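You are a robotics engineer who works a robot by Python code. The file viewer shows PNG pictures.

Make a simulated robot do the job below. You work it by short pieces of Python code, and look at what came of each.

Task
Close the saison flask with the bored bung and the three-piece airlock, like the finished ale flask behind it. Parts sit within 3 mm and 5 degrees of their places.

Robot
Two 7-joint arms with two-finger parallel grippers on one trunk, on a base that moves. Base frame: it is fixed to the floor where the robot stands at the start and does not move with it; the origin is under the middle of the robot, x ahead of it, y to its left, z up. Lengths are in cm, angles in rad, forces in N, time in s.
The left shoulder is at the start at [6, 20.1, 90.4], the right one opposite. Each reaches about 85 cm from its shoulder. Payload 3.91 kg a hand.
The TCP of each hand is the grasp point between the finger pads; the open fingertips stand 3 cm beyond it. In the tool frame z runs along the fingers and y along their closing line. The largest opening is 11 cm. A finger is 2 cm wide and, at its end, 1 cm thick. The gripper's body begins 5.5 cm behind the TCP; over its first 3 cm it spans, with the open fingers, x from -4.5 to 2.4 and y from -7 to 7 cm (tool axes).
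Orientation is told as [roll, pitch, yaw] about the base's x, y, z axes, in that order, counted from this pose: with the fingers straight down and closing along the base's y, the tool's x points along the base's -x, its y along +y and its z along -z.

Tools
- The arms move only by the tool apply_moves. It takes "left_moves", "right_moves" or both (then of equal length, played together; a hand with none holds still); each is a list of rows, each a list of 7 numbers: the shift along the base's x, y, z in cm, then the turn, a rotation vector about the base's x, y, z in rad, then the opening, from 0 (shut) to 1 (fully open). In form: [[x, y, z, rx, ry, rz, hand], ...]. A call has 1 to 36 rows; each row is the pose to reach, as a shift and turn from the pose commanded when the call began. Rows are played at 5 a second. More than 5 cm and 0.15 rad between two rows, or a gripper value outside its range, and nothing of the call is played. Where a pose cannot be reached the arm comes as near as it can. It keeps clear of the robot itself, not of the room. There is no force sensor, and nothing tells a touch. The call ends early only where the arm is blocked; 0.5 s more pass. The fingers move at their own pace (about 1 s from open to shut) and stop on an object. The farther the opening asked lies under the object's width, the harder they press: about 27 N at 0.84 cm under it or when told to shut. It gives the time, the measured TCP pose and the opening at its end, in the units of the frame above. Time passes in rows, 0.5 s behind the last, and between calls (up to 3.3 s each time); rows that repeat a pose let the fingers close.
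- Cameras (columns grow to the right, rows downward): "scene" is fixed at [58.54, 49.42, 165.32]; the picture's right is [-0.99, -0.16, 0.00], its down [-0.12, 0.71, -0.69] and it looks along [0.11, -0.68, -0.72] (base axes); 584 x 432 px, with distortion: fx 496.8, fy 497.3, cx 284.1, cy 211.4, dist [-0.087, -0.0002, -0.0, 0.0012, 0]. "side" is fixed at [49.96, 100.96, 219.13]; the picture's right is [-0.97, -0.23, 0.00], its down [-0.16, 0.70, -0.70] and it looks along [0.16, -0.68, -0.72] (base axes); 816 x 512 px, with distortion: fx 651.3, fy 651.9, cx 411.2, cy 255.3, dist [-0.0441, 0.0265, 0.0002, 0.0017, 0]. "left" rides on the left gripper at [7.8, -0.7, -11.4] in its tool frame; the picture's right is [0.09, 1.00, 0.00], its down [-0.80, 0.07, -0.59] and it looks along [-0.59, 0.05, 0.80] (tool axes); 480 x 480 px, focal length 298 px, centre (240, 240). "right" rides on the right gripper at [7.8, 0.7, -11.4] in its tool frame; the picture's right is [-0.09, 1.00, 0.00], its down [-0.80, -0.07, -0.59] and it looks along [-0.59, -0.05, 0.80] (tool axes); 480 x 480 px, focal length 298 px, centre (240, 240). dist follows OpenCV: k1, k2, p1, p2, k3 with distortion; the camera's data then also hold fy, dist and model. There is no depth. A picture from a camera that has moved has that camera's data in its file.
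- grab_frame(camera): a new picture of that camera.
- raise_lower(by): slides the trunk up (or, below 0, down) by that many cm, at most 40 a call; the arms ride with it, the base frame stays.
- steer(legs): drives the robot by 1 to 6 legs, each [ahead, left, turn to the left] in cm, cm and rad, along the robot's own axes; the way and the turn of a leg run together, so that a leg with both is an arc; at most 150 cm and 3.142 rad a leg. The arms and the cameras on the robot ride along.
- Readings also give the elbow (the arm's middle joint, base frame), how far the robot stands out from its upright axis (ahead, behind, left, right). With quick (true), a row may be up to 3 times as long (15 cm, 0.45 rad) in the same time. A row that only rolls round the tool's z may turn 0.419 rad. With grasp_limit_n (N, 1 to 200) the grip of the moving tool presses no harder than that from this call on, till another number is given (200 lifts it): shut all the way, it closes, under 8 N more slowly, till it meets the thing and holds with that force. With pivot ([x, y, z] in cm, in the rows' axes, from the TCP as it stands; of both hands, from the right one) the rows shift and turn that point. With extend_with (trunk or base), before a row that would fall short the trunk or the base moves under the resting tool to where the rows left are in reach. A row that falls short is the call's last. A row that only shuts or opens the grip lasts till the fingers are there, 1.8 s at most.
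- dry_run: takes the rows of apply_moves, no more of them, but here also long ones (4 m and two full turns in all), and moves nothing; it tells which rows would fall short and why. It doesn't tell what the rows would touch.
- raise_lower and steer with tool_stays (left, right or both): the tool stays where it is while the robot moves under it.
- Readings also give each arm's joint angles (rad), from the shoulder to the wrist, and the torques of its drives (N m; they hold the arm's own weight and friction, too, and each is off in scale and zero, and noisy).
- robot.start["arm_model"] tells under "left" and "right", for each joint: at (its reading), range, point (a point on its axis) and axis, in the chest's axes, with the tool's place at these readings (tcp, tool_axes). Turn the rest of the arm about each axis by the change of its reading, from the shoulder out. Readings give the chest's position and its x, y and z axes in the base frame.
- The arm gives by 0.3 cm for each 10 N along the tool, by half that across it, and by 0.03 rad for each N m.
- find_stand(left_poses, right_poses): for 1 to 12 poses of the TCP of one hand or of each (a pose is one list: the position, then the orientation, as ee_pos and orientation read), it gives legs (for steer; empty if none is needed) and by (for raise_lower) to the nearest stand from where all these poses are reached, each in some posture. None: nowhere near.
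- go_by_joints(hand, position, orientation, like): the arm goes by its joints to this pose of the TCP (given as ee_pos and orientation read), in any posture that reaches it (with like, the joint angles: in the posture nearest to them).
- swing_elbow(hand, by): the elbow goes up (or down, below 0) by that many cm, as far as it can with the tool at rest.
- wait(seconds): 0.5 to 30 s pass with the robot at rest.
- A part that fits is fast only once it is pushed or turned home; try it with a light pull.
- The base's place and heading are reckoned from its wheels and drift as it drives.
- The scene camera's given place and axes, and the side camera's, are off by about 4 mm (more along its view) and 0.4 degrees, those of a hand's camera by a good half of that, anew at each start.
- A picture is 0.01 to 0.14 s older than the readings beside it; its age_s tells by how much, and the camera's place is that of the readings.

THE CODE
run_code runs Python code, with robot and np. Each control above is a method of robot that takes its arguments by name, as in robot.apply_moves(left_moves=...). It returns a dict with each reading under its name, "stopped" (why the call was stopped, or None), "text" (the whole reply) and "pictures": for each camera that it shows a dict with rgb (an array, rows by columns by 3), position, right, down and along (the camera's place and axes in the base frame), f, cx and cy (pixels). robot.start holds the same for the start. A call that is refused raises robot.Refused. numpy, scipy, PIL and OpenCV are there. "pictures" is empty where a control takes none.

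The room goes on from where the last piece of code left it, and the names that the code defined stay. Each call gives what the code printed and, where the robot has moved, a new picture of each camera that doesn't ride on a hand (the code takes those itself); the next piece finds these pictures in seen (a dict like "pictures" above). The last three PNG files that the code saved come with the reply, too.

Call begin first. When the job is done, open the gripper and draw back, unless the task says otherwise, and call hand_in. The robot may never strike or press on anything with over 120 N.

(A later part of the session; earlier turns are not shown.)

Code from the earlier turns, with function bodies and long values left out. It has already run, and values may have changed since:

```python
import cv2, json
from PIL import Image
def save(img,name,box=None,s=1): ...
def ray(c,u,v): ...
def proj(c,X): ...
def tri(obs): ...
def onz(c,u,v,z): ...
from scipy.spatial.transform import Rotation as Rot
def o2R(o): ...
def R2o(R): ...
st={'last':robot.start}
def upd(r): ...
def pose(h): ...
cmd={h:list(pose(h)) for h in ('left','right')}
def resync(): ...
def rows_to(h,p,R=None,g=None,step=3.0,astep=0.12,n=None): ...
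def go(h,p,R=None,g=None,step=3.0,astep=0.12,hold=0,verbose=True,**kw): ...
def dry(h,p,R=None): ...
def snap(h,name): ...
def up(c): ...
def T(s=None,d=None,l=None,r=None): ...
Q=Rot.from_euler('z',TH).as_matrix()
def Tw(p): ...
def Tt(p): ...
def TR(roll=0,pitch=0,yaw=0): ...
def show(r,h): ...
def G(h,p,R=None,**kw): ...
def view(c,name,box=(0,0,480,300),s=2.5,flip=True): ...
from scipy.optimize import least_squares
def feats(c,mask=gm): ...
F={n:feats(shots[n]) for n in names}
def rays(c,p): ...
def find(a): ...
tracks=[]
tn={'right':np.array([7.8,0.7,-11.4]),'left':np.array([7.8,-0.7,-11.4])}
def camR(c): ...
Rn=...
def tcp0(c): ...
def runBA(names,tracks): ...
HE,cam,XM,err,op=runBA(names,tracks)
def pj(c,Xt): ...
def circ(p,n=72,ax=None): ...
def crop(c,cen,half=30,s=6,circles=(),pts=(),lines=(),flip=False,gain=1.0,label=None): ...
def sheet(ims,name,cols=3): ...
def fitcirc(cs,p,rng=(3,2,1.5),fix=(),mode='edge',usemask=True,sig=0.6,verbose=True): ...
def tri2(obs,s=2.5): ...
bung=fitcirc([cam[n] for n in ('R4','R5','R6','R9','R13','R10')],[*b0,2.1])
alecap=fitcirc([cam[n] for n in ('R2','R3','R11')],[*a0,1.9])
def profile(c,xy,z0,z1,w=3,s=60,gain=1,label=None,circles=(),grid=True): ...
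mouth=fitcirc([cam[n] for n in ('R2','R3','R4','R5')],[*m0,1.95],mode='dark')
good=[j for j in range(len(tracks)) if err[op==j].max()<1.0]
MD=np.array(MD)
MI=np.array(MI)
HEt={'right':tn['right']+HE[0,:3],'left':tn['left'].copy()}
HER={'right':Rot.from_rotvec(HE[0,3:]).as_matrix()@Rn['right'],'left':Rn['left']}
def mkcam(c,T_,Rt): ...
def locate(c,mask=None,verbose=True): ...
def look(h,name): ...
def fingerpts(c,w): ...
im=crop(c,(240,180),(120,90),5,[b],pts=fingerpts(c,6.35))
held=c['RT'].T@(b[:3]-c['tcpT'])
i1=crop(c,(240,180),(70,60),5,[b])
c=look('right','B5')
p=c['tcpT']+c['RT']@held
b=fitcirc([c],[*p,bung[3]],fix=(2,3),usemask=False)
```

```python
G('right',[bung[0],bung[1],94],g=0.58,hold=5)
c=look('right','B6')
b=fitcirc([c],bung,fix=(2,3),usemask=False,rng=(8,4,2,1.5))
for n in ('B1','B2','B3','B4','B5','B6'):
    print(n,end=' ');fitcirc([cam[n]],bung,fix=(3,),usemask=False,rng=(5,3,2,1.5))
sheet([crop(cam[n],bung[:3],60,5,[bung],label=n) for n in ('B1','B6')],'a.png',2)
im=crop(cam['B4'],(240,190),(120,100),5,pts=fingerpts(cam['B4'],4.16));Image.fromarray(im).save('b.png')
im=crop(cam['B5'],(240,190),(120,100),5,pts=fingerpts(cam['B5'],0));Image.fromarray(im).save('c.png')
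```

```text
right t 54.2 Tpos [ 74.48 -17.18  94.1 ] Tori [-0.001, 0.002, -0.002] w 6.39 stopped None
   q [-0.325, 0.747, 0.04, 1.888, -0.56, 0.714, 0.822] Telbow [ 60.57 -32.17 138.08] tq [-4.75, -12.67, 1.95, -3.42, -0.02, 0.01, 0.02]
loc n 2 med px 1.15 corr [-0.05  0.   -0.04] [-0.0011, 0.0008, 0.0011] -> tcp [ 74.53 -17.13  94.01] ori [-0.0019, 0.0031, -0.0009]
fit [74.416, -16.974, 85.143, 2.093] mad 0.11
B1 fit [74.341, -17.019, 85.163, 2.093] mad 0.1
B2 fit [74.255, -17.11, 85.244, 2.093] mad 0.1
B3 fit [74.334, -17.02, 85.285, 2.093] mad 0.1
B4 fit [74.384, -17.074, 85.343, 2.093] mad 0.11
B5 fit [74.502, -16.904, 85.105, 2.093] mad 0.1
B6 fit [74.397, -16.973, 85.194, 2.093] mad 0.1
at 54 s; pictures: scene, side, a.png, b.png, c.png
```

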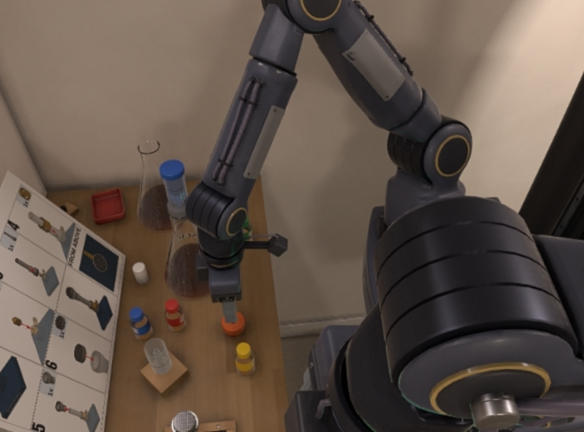

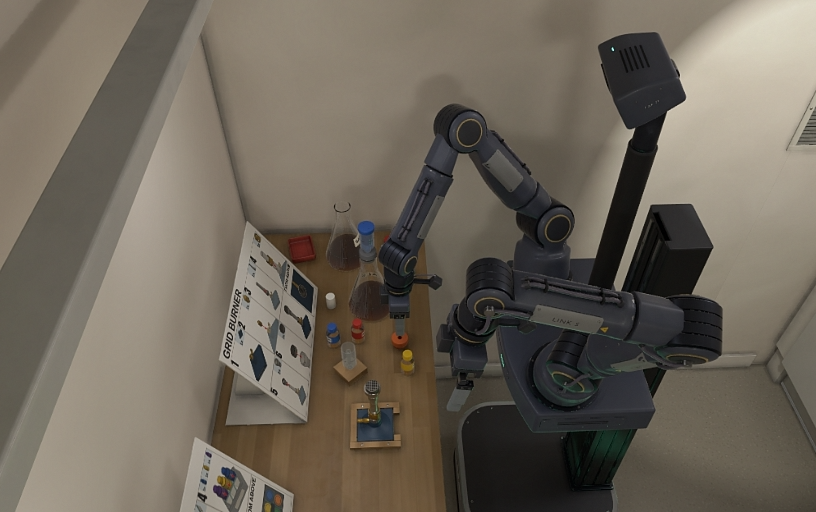

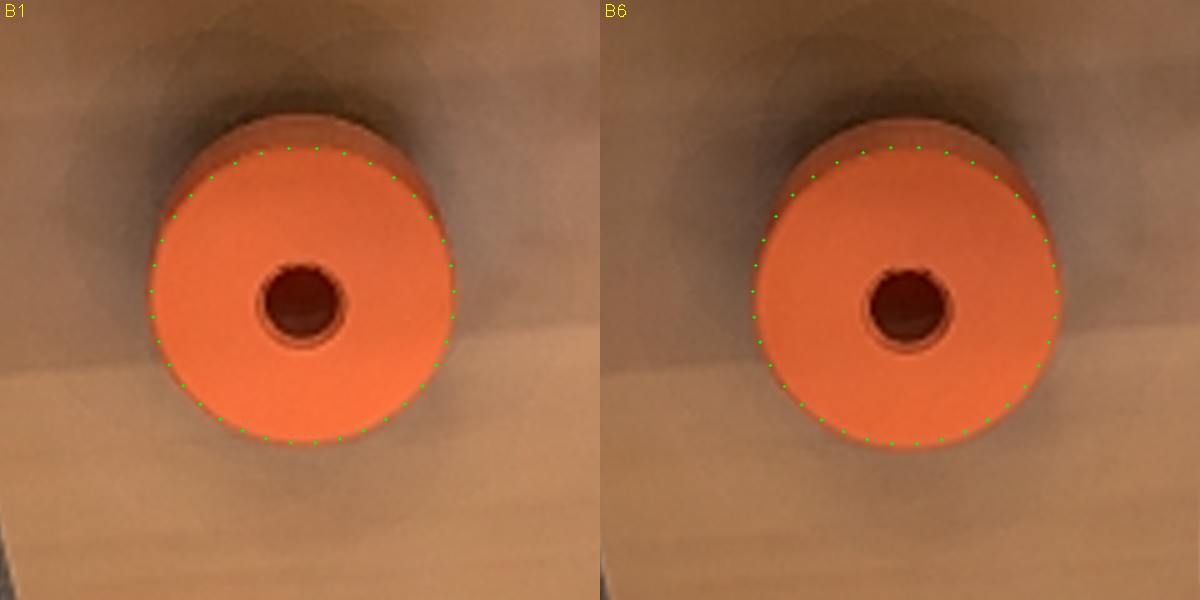

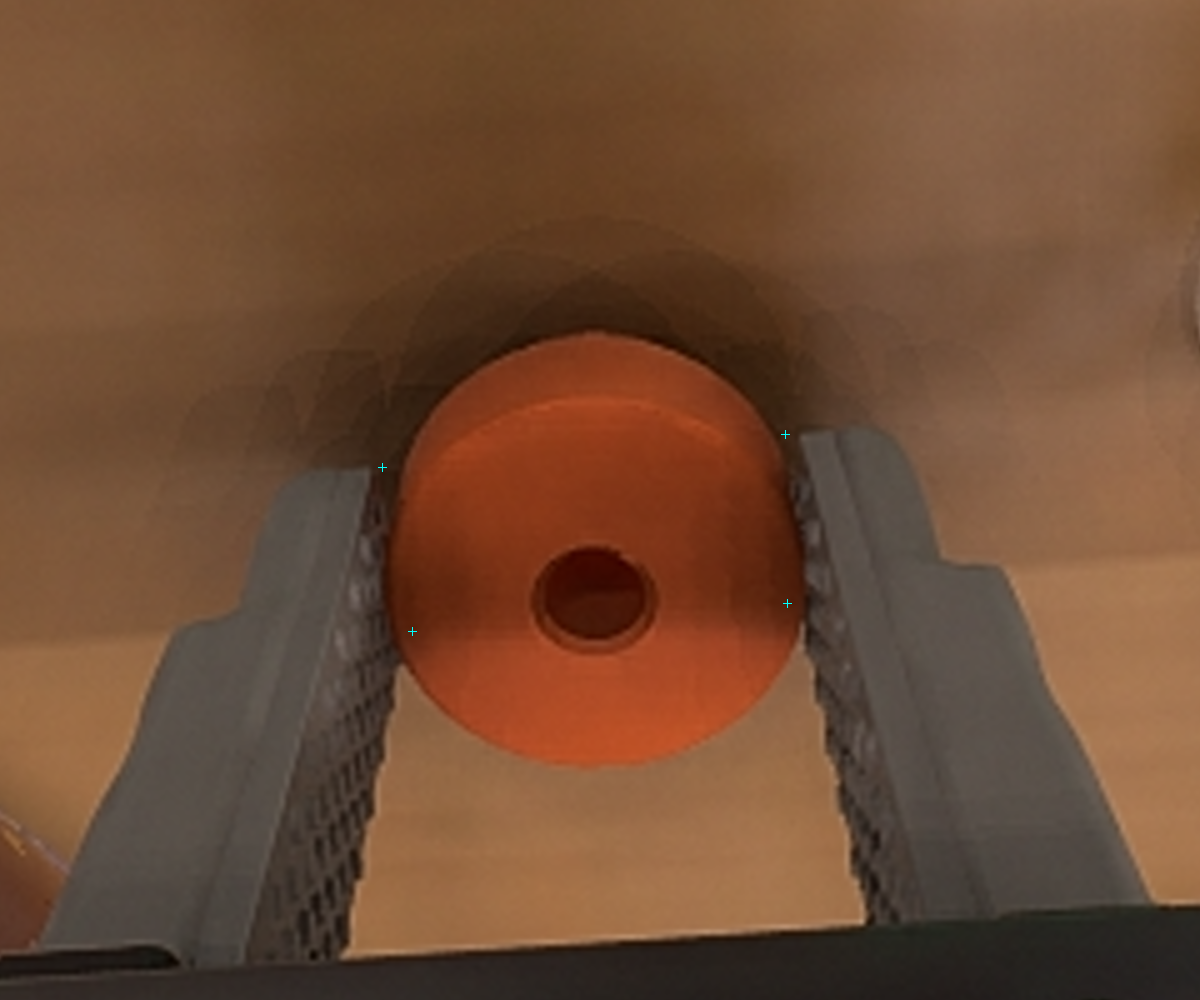

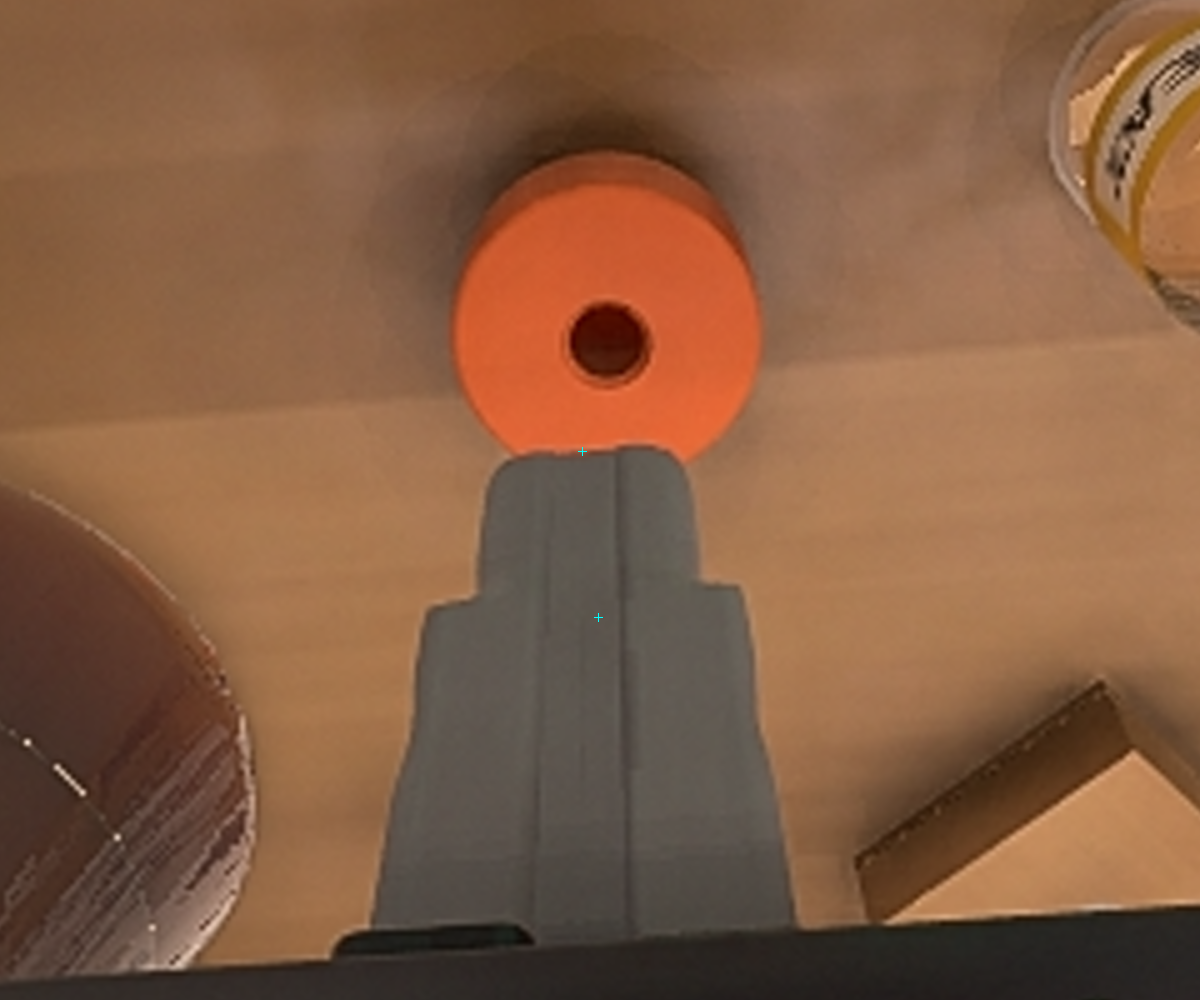

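```python
G('right',[74.27,-16.97,86.45],step=1.5,hold=2)
G('right',Tt(cmd['right'][0]),g=0.0,hold=6)
c=look('right','B7'); b=fitcirc([c],[74.4,-17,85.3,bung[3]],fix=(3,),usemask=False,rng=(5,3,2,1.5)); held=c['RT'].T@(b[:3]-c['tcpT']);print('in tool closed',held)
i1=crop(c,(240,190),(70,60),5,[b])
G('right',Tt(cmd['right'][0])+[0,0,1],step=0.25,hold=1)
c=look('right','B8'); p=c['tcpT']+c['RT']@held; b=fitcirc([c],[*p,bung[3]],fix=(3,),usemask=False); print('in tool lifted',c['RT'].T@(b[:3]-c['tcpT']))
sheet([i1,crop(c,(240,190),(70,60),5,[b])],'a.png',2)
```

```text
right t 55.9 Tpos [ 74.48 -17.06  86.45] Tori [-0.003, 0.002, -0.002] w 6.39 stopped None
   q [-0.333, 0.939, -0.049, 1.881, -0.632, 0.517, 0.887] Telbow [ 64.51 -29.15 134.09] tq [-5.47, -14.15, 1.39, -1.98, 0.02, -0.05, 0.01]
right t 58.1 Tpos [ 74.55 -17.09  86.45] Tori [-0.001, 0.002, -0.001] w 4.11 stopped None
   q [-0.328, 0.937, -0.045, 1.881, -0.63, 0.518, 0.88] Telbow [ 64.36 -29.24 134.14] tq [-4.66, -12.97, 1.25, -1.68, 0.03, 0.25, 0.01]
loc n 0 med px None corr [0. 0. 0.] [0.0, 0.0, 0.0] -> tcp [ 74.56 -17.12  86.48] ori [-0.001, 0.002, -0.001]
fit [74.456, -17.076, 85.236, 2.093] mad 0.1
in tool closed [0.1  0.05 1.25]
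right t 59.3 Tpos [ 74.44 -17.05  87.51] Tori [-0.002, 0.002, 0.0] w 4.11 stopped None
   q [-0.33, 0.913, -0.035, 1.883, -0.618, 0.545, 0.871] Telbow [ 63.82 -29.35 134.9 ] tq [-5.45, -14.14, 1.44, -2.36, -0.05, -0.06, 0.03]
loc n 0 med px None corr [0. 0. 0.] [0.0, 0.0, 0.0] -> tcp [ 74.48 -16.99  87.49] ori [-0.002, 0.002, 0.0]
fit [74.38, -16.948, 86.245, 2.093] mad 0.11
in tool lifted [0.1  0.05 1.25]
at 59 s; pictures: scene, side, a.png
```

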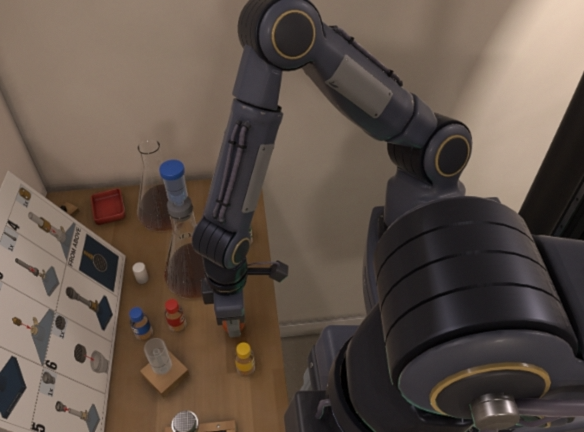

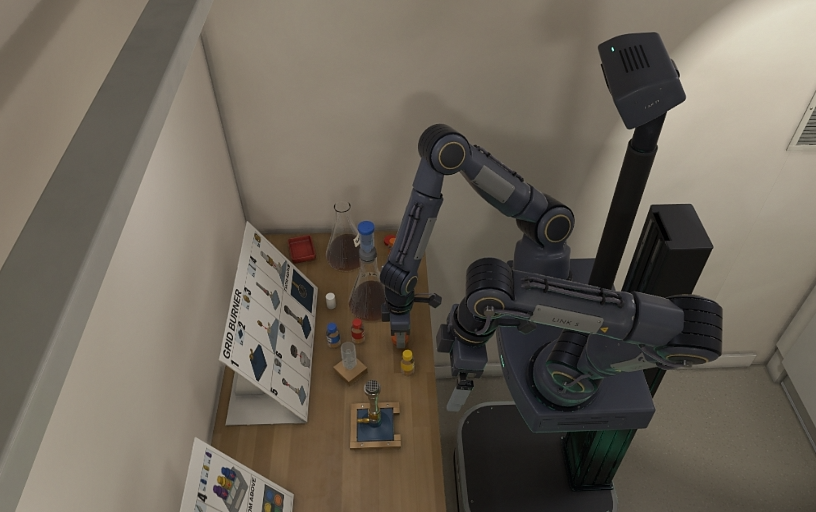

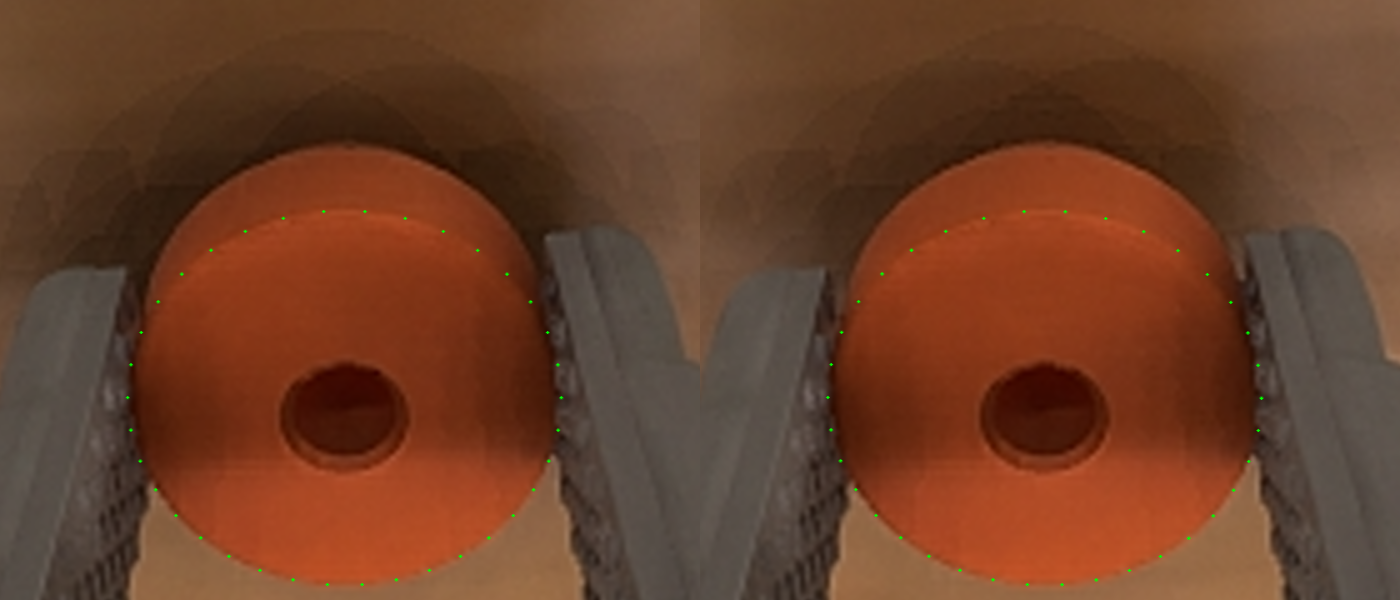

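```python
def chk(name,held,r_,h='right',**kw):
    c=look(h,name); p=c['tcpT']+c['RT']@held; b=fitcirc([c],[*p,r_],fix=(3,),usemask=False,**kw); hh=c['RT'].T@(b[:3]-c['tcpT']);print('in tool',hh);return c,b,hh
G('right',Tt(cmd['right'][0])+[0,0,1.5],step=0.5,hold=1)
upd(robot.wait(seconds=4))
c,b,hh=chk('B9',held,bung[3])
if st['last']['right_gripper_width']>4 and abs(hh[2]-held[2])<0.1:
    G('right',[73,-17,98],step=0.8)
    c,b,hh=chk('B10',held,bung[3])
Image.fromarray(crop(c,(240,150),(240,150),2,[b])).save('a.png')
```

```text
right t 60.4 Tpos [ 74.39 -17.14  89.06] Tori [-0.002, 0.002, 0.0] w 4.11 stopped None
   q [-0.332, 0.871, -0.021, 1.892, -0.602, 0.579, 0.859] Telbow [ 63.3  -30.09 135.77] tq [-5.24, -13.72, 1.85, -3.08, 0.04, 0.08, 0.02]
loc n 0 med px None corr [0. 0. 0.] [0.0, 0.0, 0.0] -> tcp [ 74.47 -17.06  89.04] ori [-0.002, 0.002, 0.0]
fit [74.372, -17.017, 87.785, 2.093] mad 0.11
in tool [0.1  0.04 1.25]
right t 67.3 Tpos [ 73.1  -17.08  98.05] Tori [-0.002, 0.002, 0.0] w 4.11 stopped None
   q [-0.361, 0.635, 0.056, 1.92, -0.501, 0.801, 0.799] Telbow [ 57.32 -33.25 140.29] tq [-4.11, -11.14, 1.65, -4.2, 0.01, -0.01, -0.01]
loc n 6 med px 0.4 corr [-0.04  0.01 -0.01] [0.0004, 0.0015, -0.0012] -> tcp [ 73.14 -17.02  98.04] ori [-0.0013, 0.0033, -0.0012]
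fit [73.074, -16.986, 96.751, 2.093] mad 0.15
in tool [0.07 0.04 1.29]
at 67 s; pictures: scene, side, a.png
```

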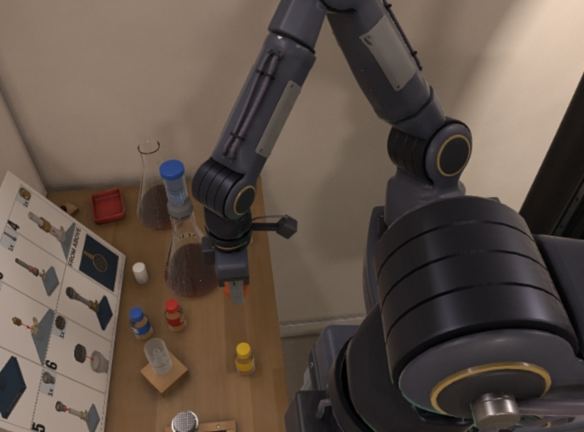

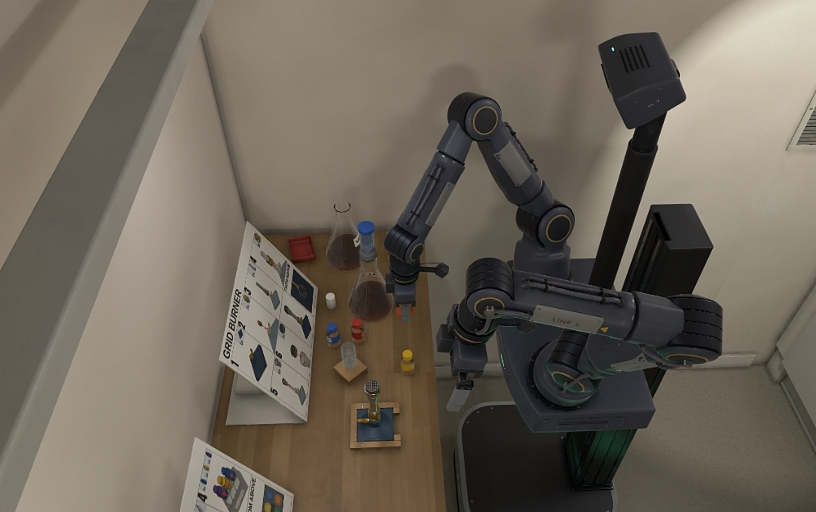

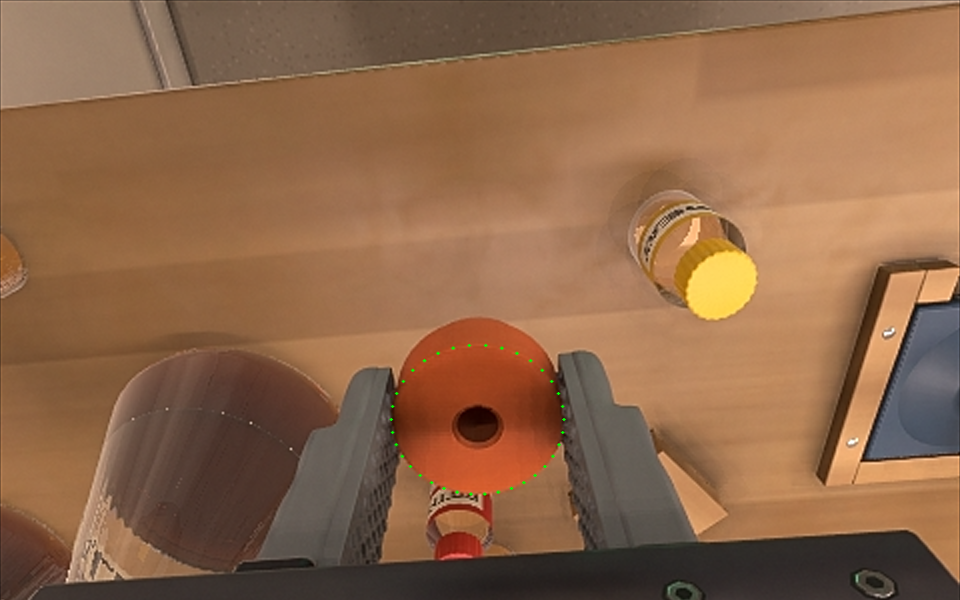

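```python
G('right',[71,-17,119],step=1.5)
G('right',[72,-44,119],step=2)
G('right',[mouth[0],mouth[1],118],step=1.5)
G('right',[mouth[0],mouth[1],114],step=1.0,hold=1)
c,b,hh=chk('B11',held,bung[3])
Image.fromarray(crop(c,(240,150),(240,150),2,[b,mouth])).save('a.png')
Image.fromarray(crop(c,mouth[:3],60,7,[b,mouth])).save('b.png')
```

```text
right t 70.8 Tpos [ 71.31 -17.09 119.04] Tori [0.0, 0.002, 0.0] w 4.11 stopped None
   q [-0.466, 0.302, 0.161, 1.642, -0.332, 1.422, 0.712] Telbow [ 47.56 -37.12 144.44] tq [-3.13, -8.45, 1.59, -5.84, -0.02, -0.08, -0.02]
right t 74.7 Tpos [ 72.2  -44.   119.01] Tori [0.0, 0.002, -0.002] w 4.11 stopped None
   q [-0.021, 0.077, -0.131, 1.607, -0.342, 1.429, -0.065] Telbow [ 41.43 -41.91 143.93] tq [-3.11, -6.74, 1.98, -5.88, -0.09, -0.04, 0.03]
right t 77.6 Tpos [ 89.32 -48.8  117.89] Tori [0.0, 0.0, -0.001] w 4.11 stopped None
   q [0.098, 0.635, -0.145, 0.822, -0.257, 1.611, -0.232] Telbow [ 58.67 -41.45 137.32] tq [-6.0, -16.15, 0.86, -6.09, -0.07, -0.07, 0.06]
right t 78.8 Tpos [ 89.31 -48.72 114.03] Tori [0.0, -0.002, -0.002] w 4.11 stopped None
   q [0.115, 0.637, -0.147, 0.939, -0.255, 1.489, -0.22] Telbow [ 58.68 -41.98 137.11] tq [-5.3, -15.38, 1.06, -6.43, 0.04, 0.01, -0.04]
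loc n 55 med px 0.48 corr [-0.05  0.02 -0.08] [-0.0029, -0.0007, 0.0014] -> tcp [ 89.25 -48.75 113.98] ori [-0.003, -0.0019, -0.0005]
fit [89.162, -48.706, 112.726, 2.093] mad 0.12
in tool [0.09 0.05 1.25]
at 79 s; pictures: scene, side, a.png, b.png
```

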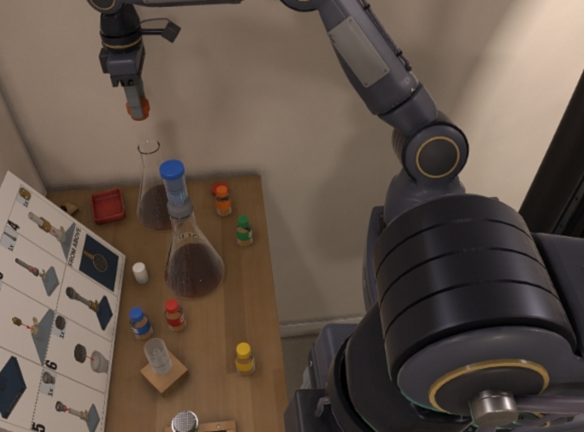

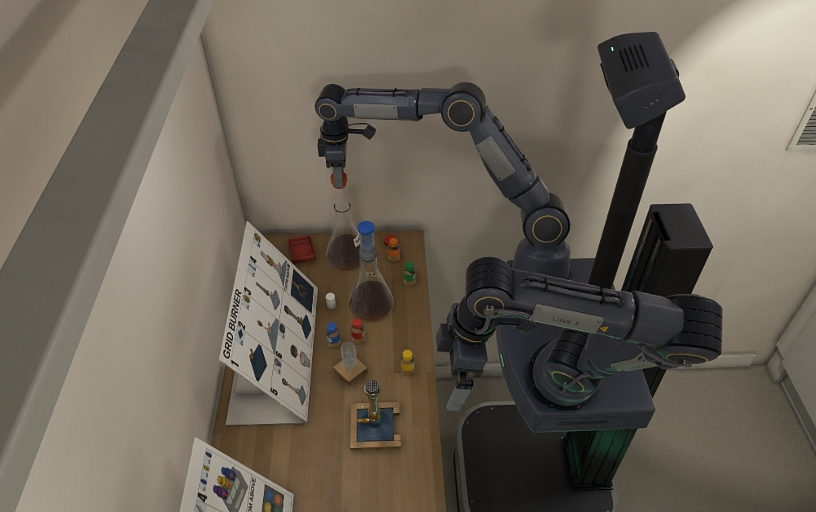

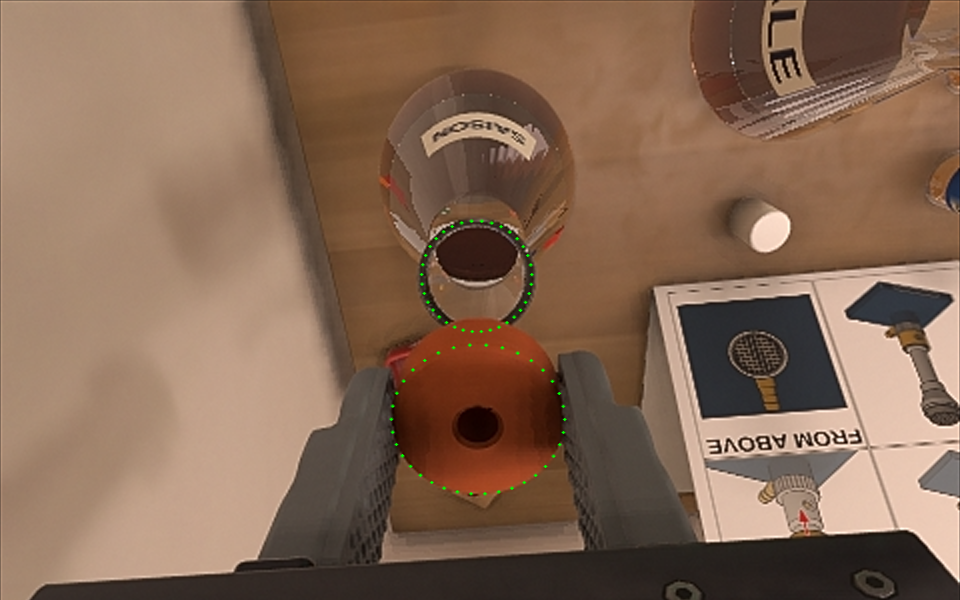

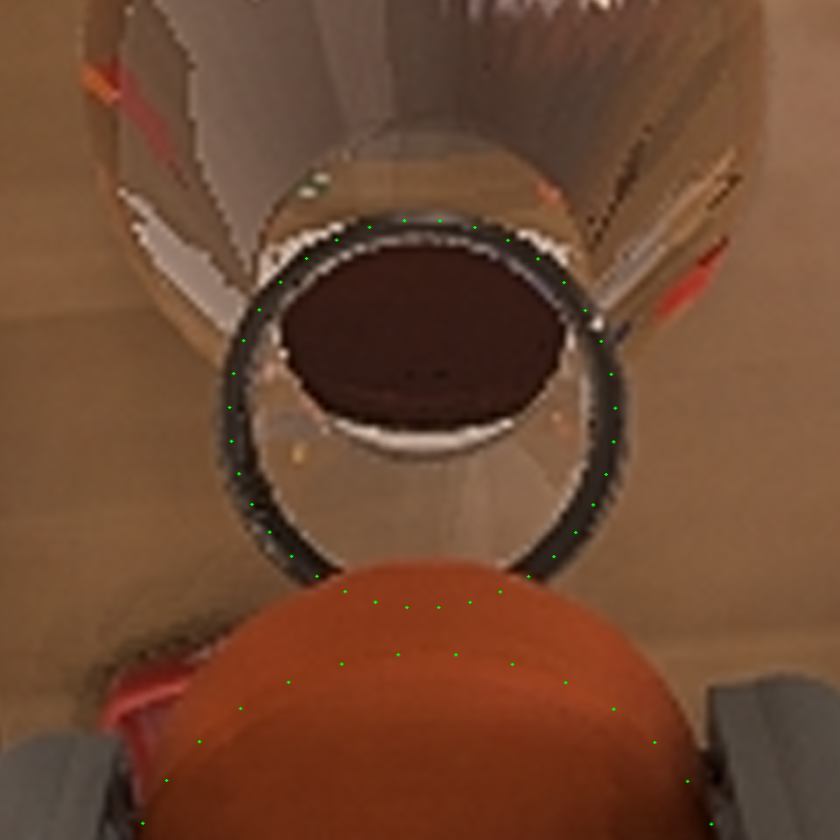

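```python
G('left',[80,10,126],TR(0,-0.7,-0.8))
dry('left',Tw([92,-26,118]),TR(0,-1.25,-1.57))
```

```text
left t 80.9 Tpos [ 79.97   9.92 125.87] Tori [0.001, -0.704, -0.805] w 11.01 stopped None
   q [-0.675, 0.024, -0.663, 1.648, 0.22, 1.005, -0.948] Telbow [ 39.6   20.6  144.66] tq [-1.75, -4.02, 2.09, -9.23, 0.64, -0.7, 0.2]
every row is in reach
at 81 s; pictures: scene, side
```

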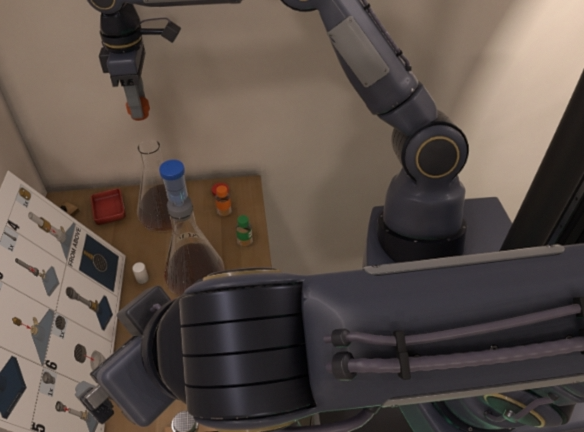

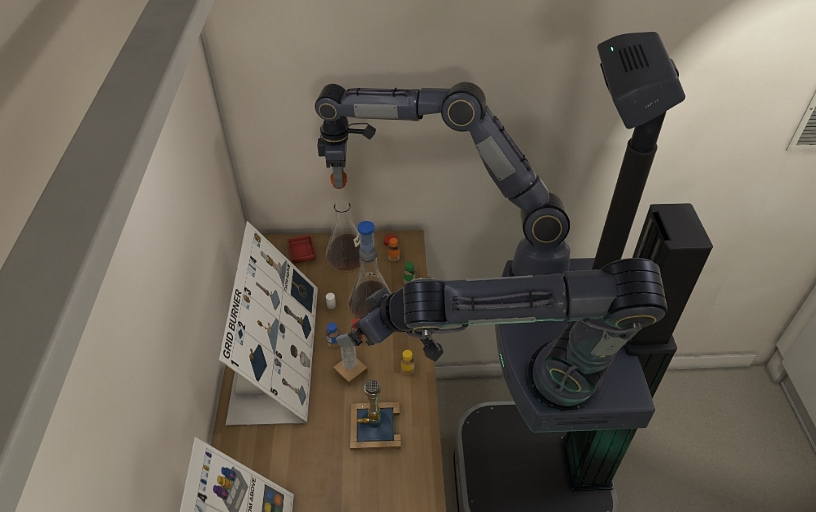

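```python
G('left',[92,-10,122],TR(0,-1.1,-1.57))
G('left',[94,-27,115],TR(0,-1.1,-1.62),step=2)
G('right',[mouth[0]-0.06,mouth[1]-0.06,107.6],step=1.0,hold=1)
c,b,hh=chk('B12',held,bung[3])
l=look('left','LB1')
Image.fromarray(crop(l,(240,150),(240,150),2,[b,mouth,alecap],flip=True)).save('a.png')
sheet([profile(l,mouth,98,109,4,70,1.3,'L',[mouth,b]),profile(l,mouth,98,109,4,70,1.3,'L')],'b.png',2)
Image.fromarray(crop(c,mouth[:3],60,7,[b,mouth])).save('c.png')
```

```text
left t 83.6 Tpos [ 92.08 -10.16 121.94] Tori [-0.005, -1.103, -1.562] w 11.01 stopped None
   q [-0.335, 0.778, -0.375, 1.056, 1.033, 1.405, -1.717] Telbow [ 61.06  10.93 137.86] tq [-4.98, -19.75, 1.07, -9.61, 1.14, 0.3, 0.2]
left t 86.1 Tpos [ 94.   -27.08 114.87] Tori [-0.003, -1.098, -1.614] w 11.01 stopped None
   q [-0.475, 1.124, -0.293, 0.792, 1.073, 1.208, -1.63] Telbow [ 65.92   1.72 131.11] tq [-5.16, -25.24, 1.25, -9.34, 1.23, -0.01, 0.15]
right t 88.3 Tpos [ 89.33 -49.06 107.4 ] Tori [-0.0, -0.002, -0.001] w 4.11 stopped None
   q [0.15, 0.667, -0.152, 1.084, -0.253, 1.306, -0.209] Telbow [ 59.44 -42.49 136.37] tq [-5.7, -16.05, 1.12, -6.11, -0.02, -0.01, 0.01]
loc n 38 med px 0.44 corr [-0.04  0.06 -0.02] [-0.0016, -0.0025, 0.0023] -> tcp [ 89.3  -48.91 107.41] ori [-0.0022, -0.004, 0.0013]
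fit [89.247, -48.869, 106.118, 2.093] mad 0.14
in tool [0.05 0.04 1.3 ]
loc n 0 med px None corr [0. 0. 0.] [0.0, 0.0, 0.0] -> tcp [ 94.11 -26.92 114.84] ori [-0.002, -1.098, -1.613]
at 88 s; pictures: scene, side, a.png, b.png, c.png
```

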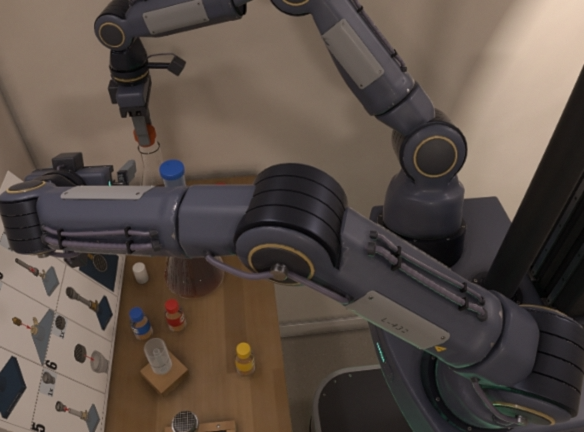

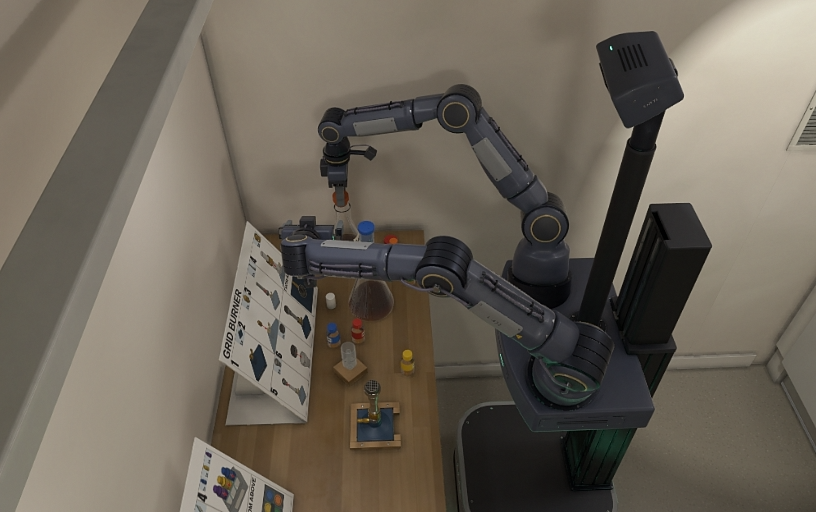

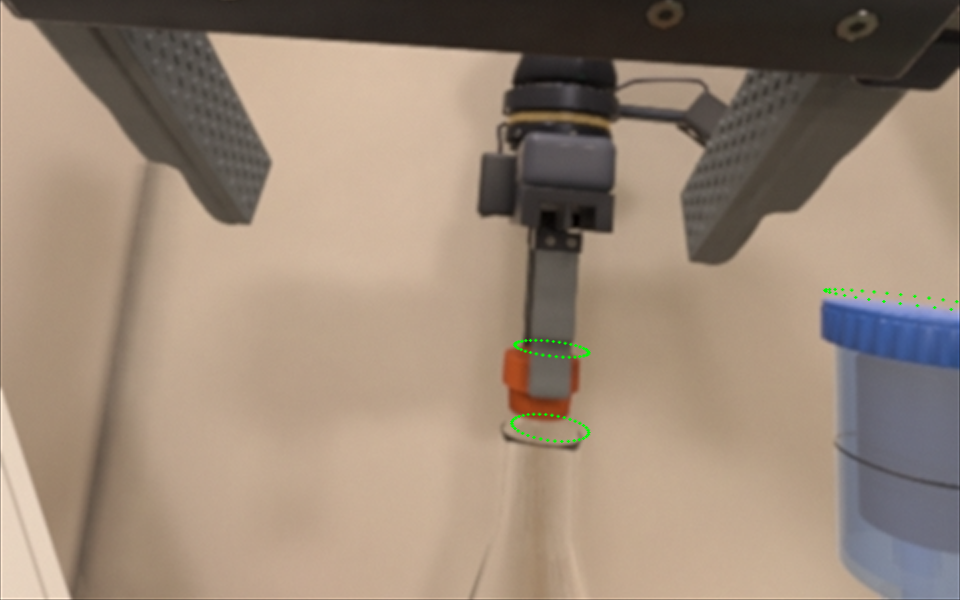

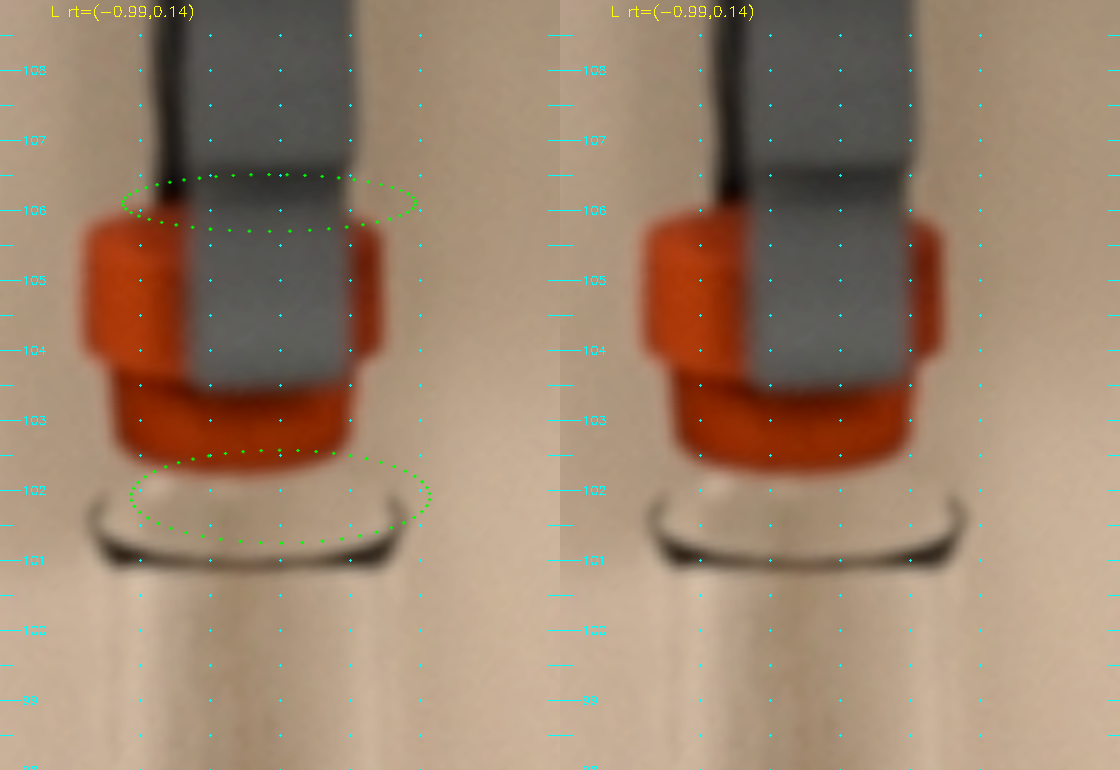

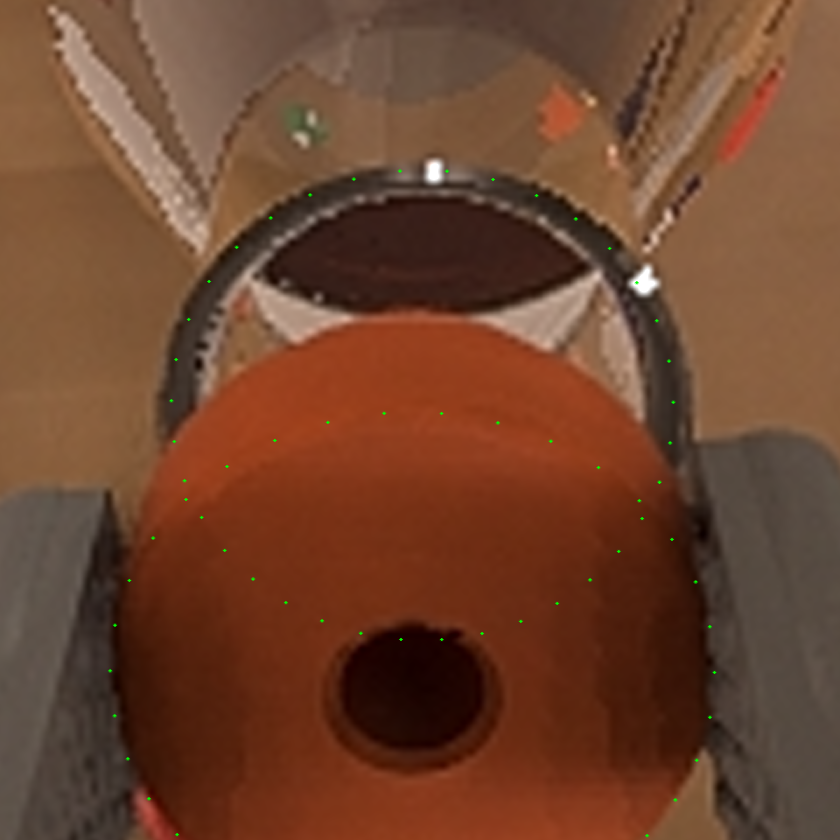

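```python
def D_(h,d,**kw): return G(h,Tt(cmd[h][0])+np.array(d,float),**kw)
def rotcam(c,src,dst):
    # turn the camera so that the point src (table frame) shows where dst showed
    a=Tw(src)-c['position'];b=Tw(dst)-c['position'];a/=np.linalg.norm(a);b/=np.linalg.norm(b)
    Rr_=Rot.from_rotvec(np.cross(b,a)).as_matrix();d=dict(c)
    for k in ('right','down','along'): d[k]=Rr_@c[k]
    return d
LREF=rotcam(l,mouth[:3],mouth[:3]+np.array([0.46,-0.065,-0.33]))
def lookL(name):
    c=snap('left',name);d=dict(LREF);d['rgb']=c['rgb'];cam[name]=d;return d
D_('right',[-0.17,0.09,-0.4],hold=2)
c,b,hh=chk('B13',held,bung[3]);l=lookL('LB2');i1=profile(l,mouth,98,109,4,70,1.3,'L',[mouth])
Image.fromarray(np.hstack([i1,crop(c,mouth[:3],55,7,[b,mouth])])).save('a.png')
```

```text
right t 89.0 Tpos [ 89.16 -48.71 107.07] Tori [-0.0, -0.002, -0.001] w 4.11 stopped None
   q [0.148, 0.665, -0.152, 1.101, -0.253, 1.292, -0.204] Telbow [ 59.42 -42.34 136.33] tq [-5.53, -16.16, 1.34, -6.34, 0.02, 0.11, 0.0]
loc n 42 med px 0.38 corr [-0.04 -0.02 -0.03] [-0.0016, -0.001, 0.0023] -> tcp [ 89.16 -48.69 107.1 ] ori [-0.0018, -0.0025, 0.0013]
fit [89.127, -48.648, 105.792, 2.093] mad 0.16
in tool [0.04 0.04 1.31]
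at 89 s; pictures: scene, side, a.png
```

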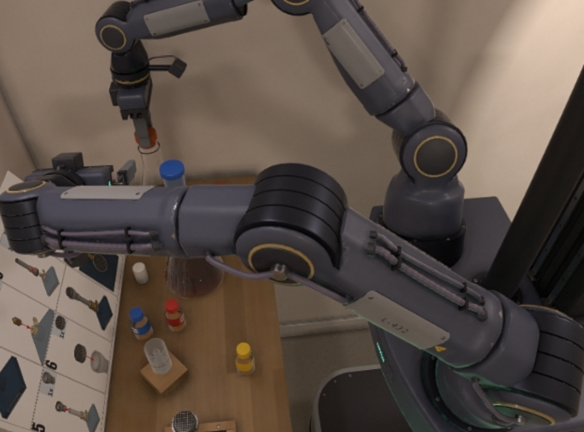

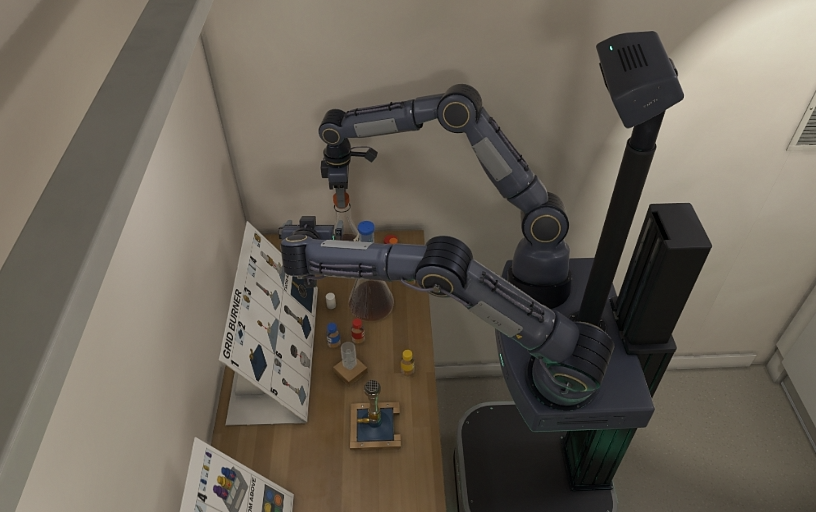

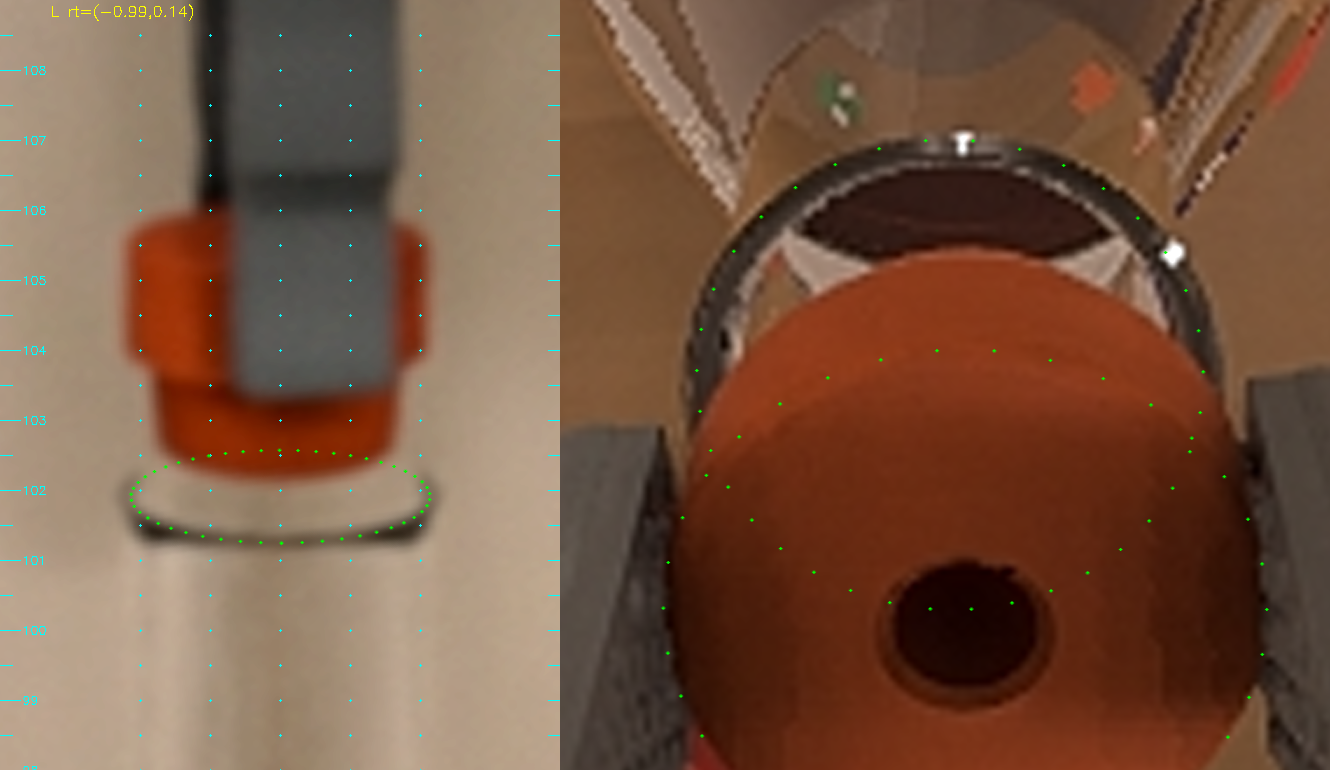

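```python
def both(name,held,r_,z0=98,z1=109,cen=None,extra=()):
    c,b,hh=chk('R'+name,held,r_);l=lookL('L'+name);i1=profile(l,mouth,z0,z1,4,70,1.3,'L',[mouth])
    i2=crop(c,b[:3] if cen is None else cen,55,7,[b,*extra]);i2=cv2.resize(i2,(i1.shape[0],i1.shape[0]))
    Image.fromarray(np.hstack([i1,i2])).save('a.png');print('cmd',Tt(cmd['right'][0]));return c,b,hh
D_('right',[-0.04,-0.09,-1.2],step=0.2,hold=2)
c,b,hh=both('b14',held,bung[3],cen=mouth[:3],extra=[mouth])
```

```text
right t 90.9 Tpos [ 89.06 -48.69 105.95] Tori [-0.0, -0.002, -0.001] w 4.11 stopped None
   q [0.157, 0.674, -0.154, 1.122, -0.253, 1.258, -0.206] Telbow [ 59.63 -42.72 135.86] tq [-5.54, -15.82, 1.26, -6.13, 0.03, 0.1, -0.02]
loc n 26 med px 0.5 corr [-0.11 -0.03 -0.04] [-0.0014, -0.0006, 0.0004] -> tcp [ 89.03 -48.83 105.9 ] ori [-0.0015, -0.0022, -0.0006]
fit [88.961, -48.788, 104.619, 2.093] mad 0.16
in tool [0.07 0.05 1.29]
cmd [ 88.83 -48.84 106.  ]
at 91 s; pictures: scene, side, a.png
```

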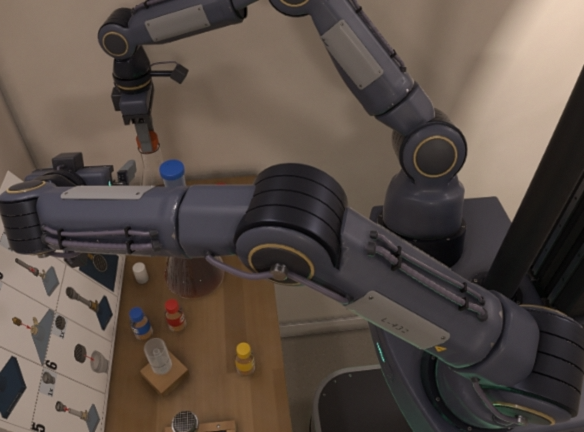

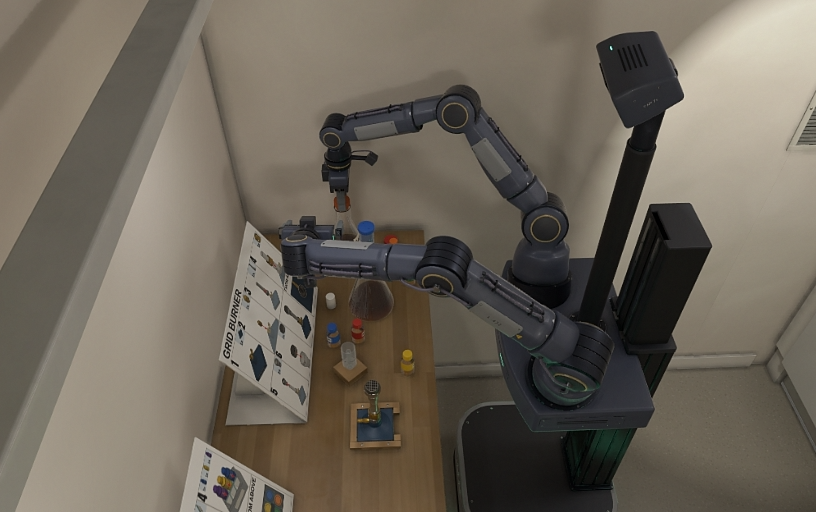

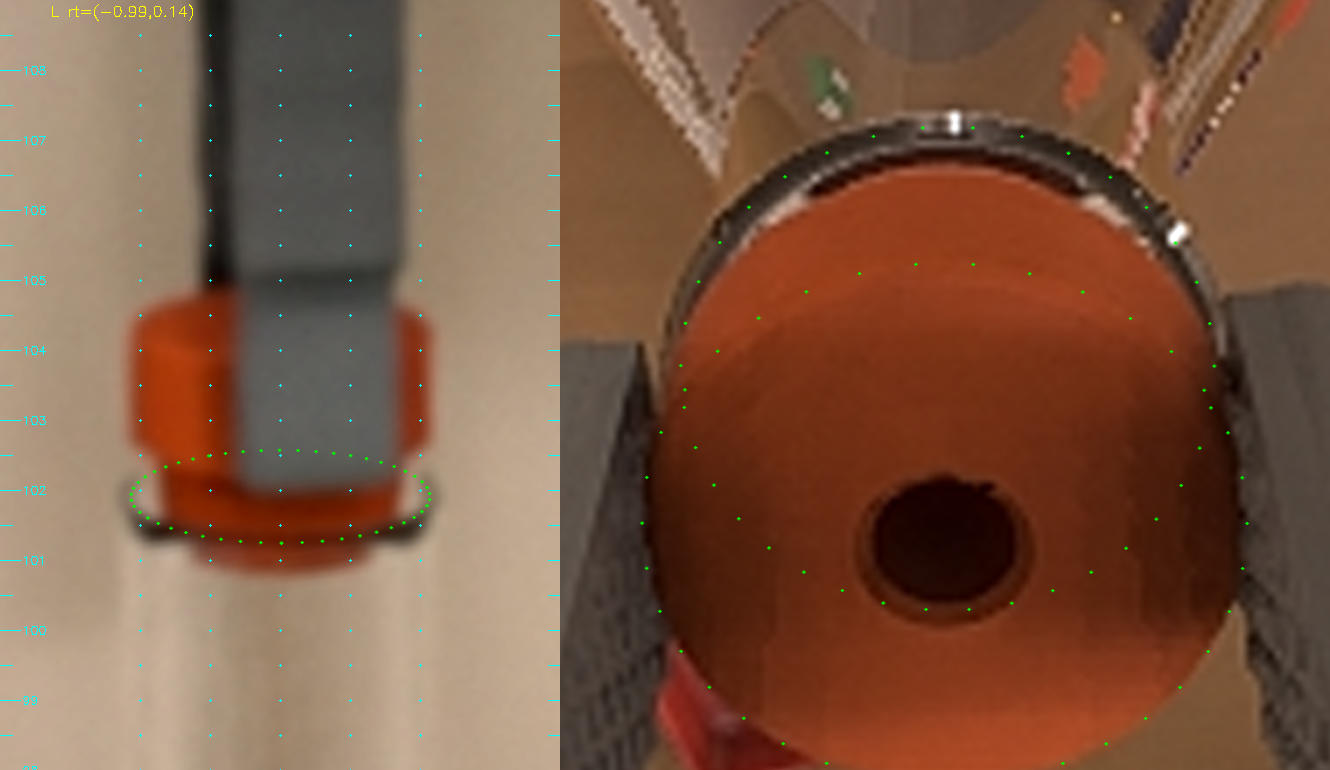

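```python
def zstep(dz,n=1,h='right',tag='z'):
    for i in range(n):
        r=D_(h,[0,0,dz],step=0.15,hold=2,verbose=False)
        print('cmd z %.2f'%Tt(cmd[h][0])[2],'meas',Tt(r[h+'_ee_pos']),'ori',np.round(R2o(Q.T@o2R(r[h+'_orientation'])),3).tolist(),'w',r[h+'_gripper_width'],'tq',r[h+'_joint torques'],r['stopped'])
        if r['stopped']: break
zstep(-0.3,3)
c,b,hh=both('b15',held,bung[3],cen=mouth[:3],extra=[mouth])
```

```text
cmd z 105.70 meas [ 89.03 -48.83 105.55] ori [-0.0, -0.002, -0.001] w 4.11 tq [-5.74, -16.59, 1.16, -5.94, -0.04, -0.04, 0.01] None
cmd z 105.40 meas [ 88.95 -48.7  105.39] ori [-0.0, -0.002, -0.001] w 4.11 tq [-5.85, -16.61, 1.22, -6.01, 0.0, 0.02, 0.03] None
cmd z 105.10 meas [ 89.04 -48.81 105.06] ori [0.0, 0.0, -0.002] w 4.11 tq [-5.05, -14.88, 0.65, -5.94, -0.33, -0.23, 0.0] None
loc n 16 med px 0.62 corr [-0.04 -0.02 -0.01] [-0.0015, -0.001, 0.002] -> tcp [ 89.11 -48.83 105.07] ori [-0.0017, -0.0006, -0.0]
fit [89.002, -48.781, 103.827, 2.093] mad 0.11
in tool [0.11 0.05 1.24]
cmd [ 88.83 -48.84 105.1 ]
at 94 s; pictures: scene, side, a.png
```

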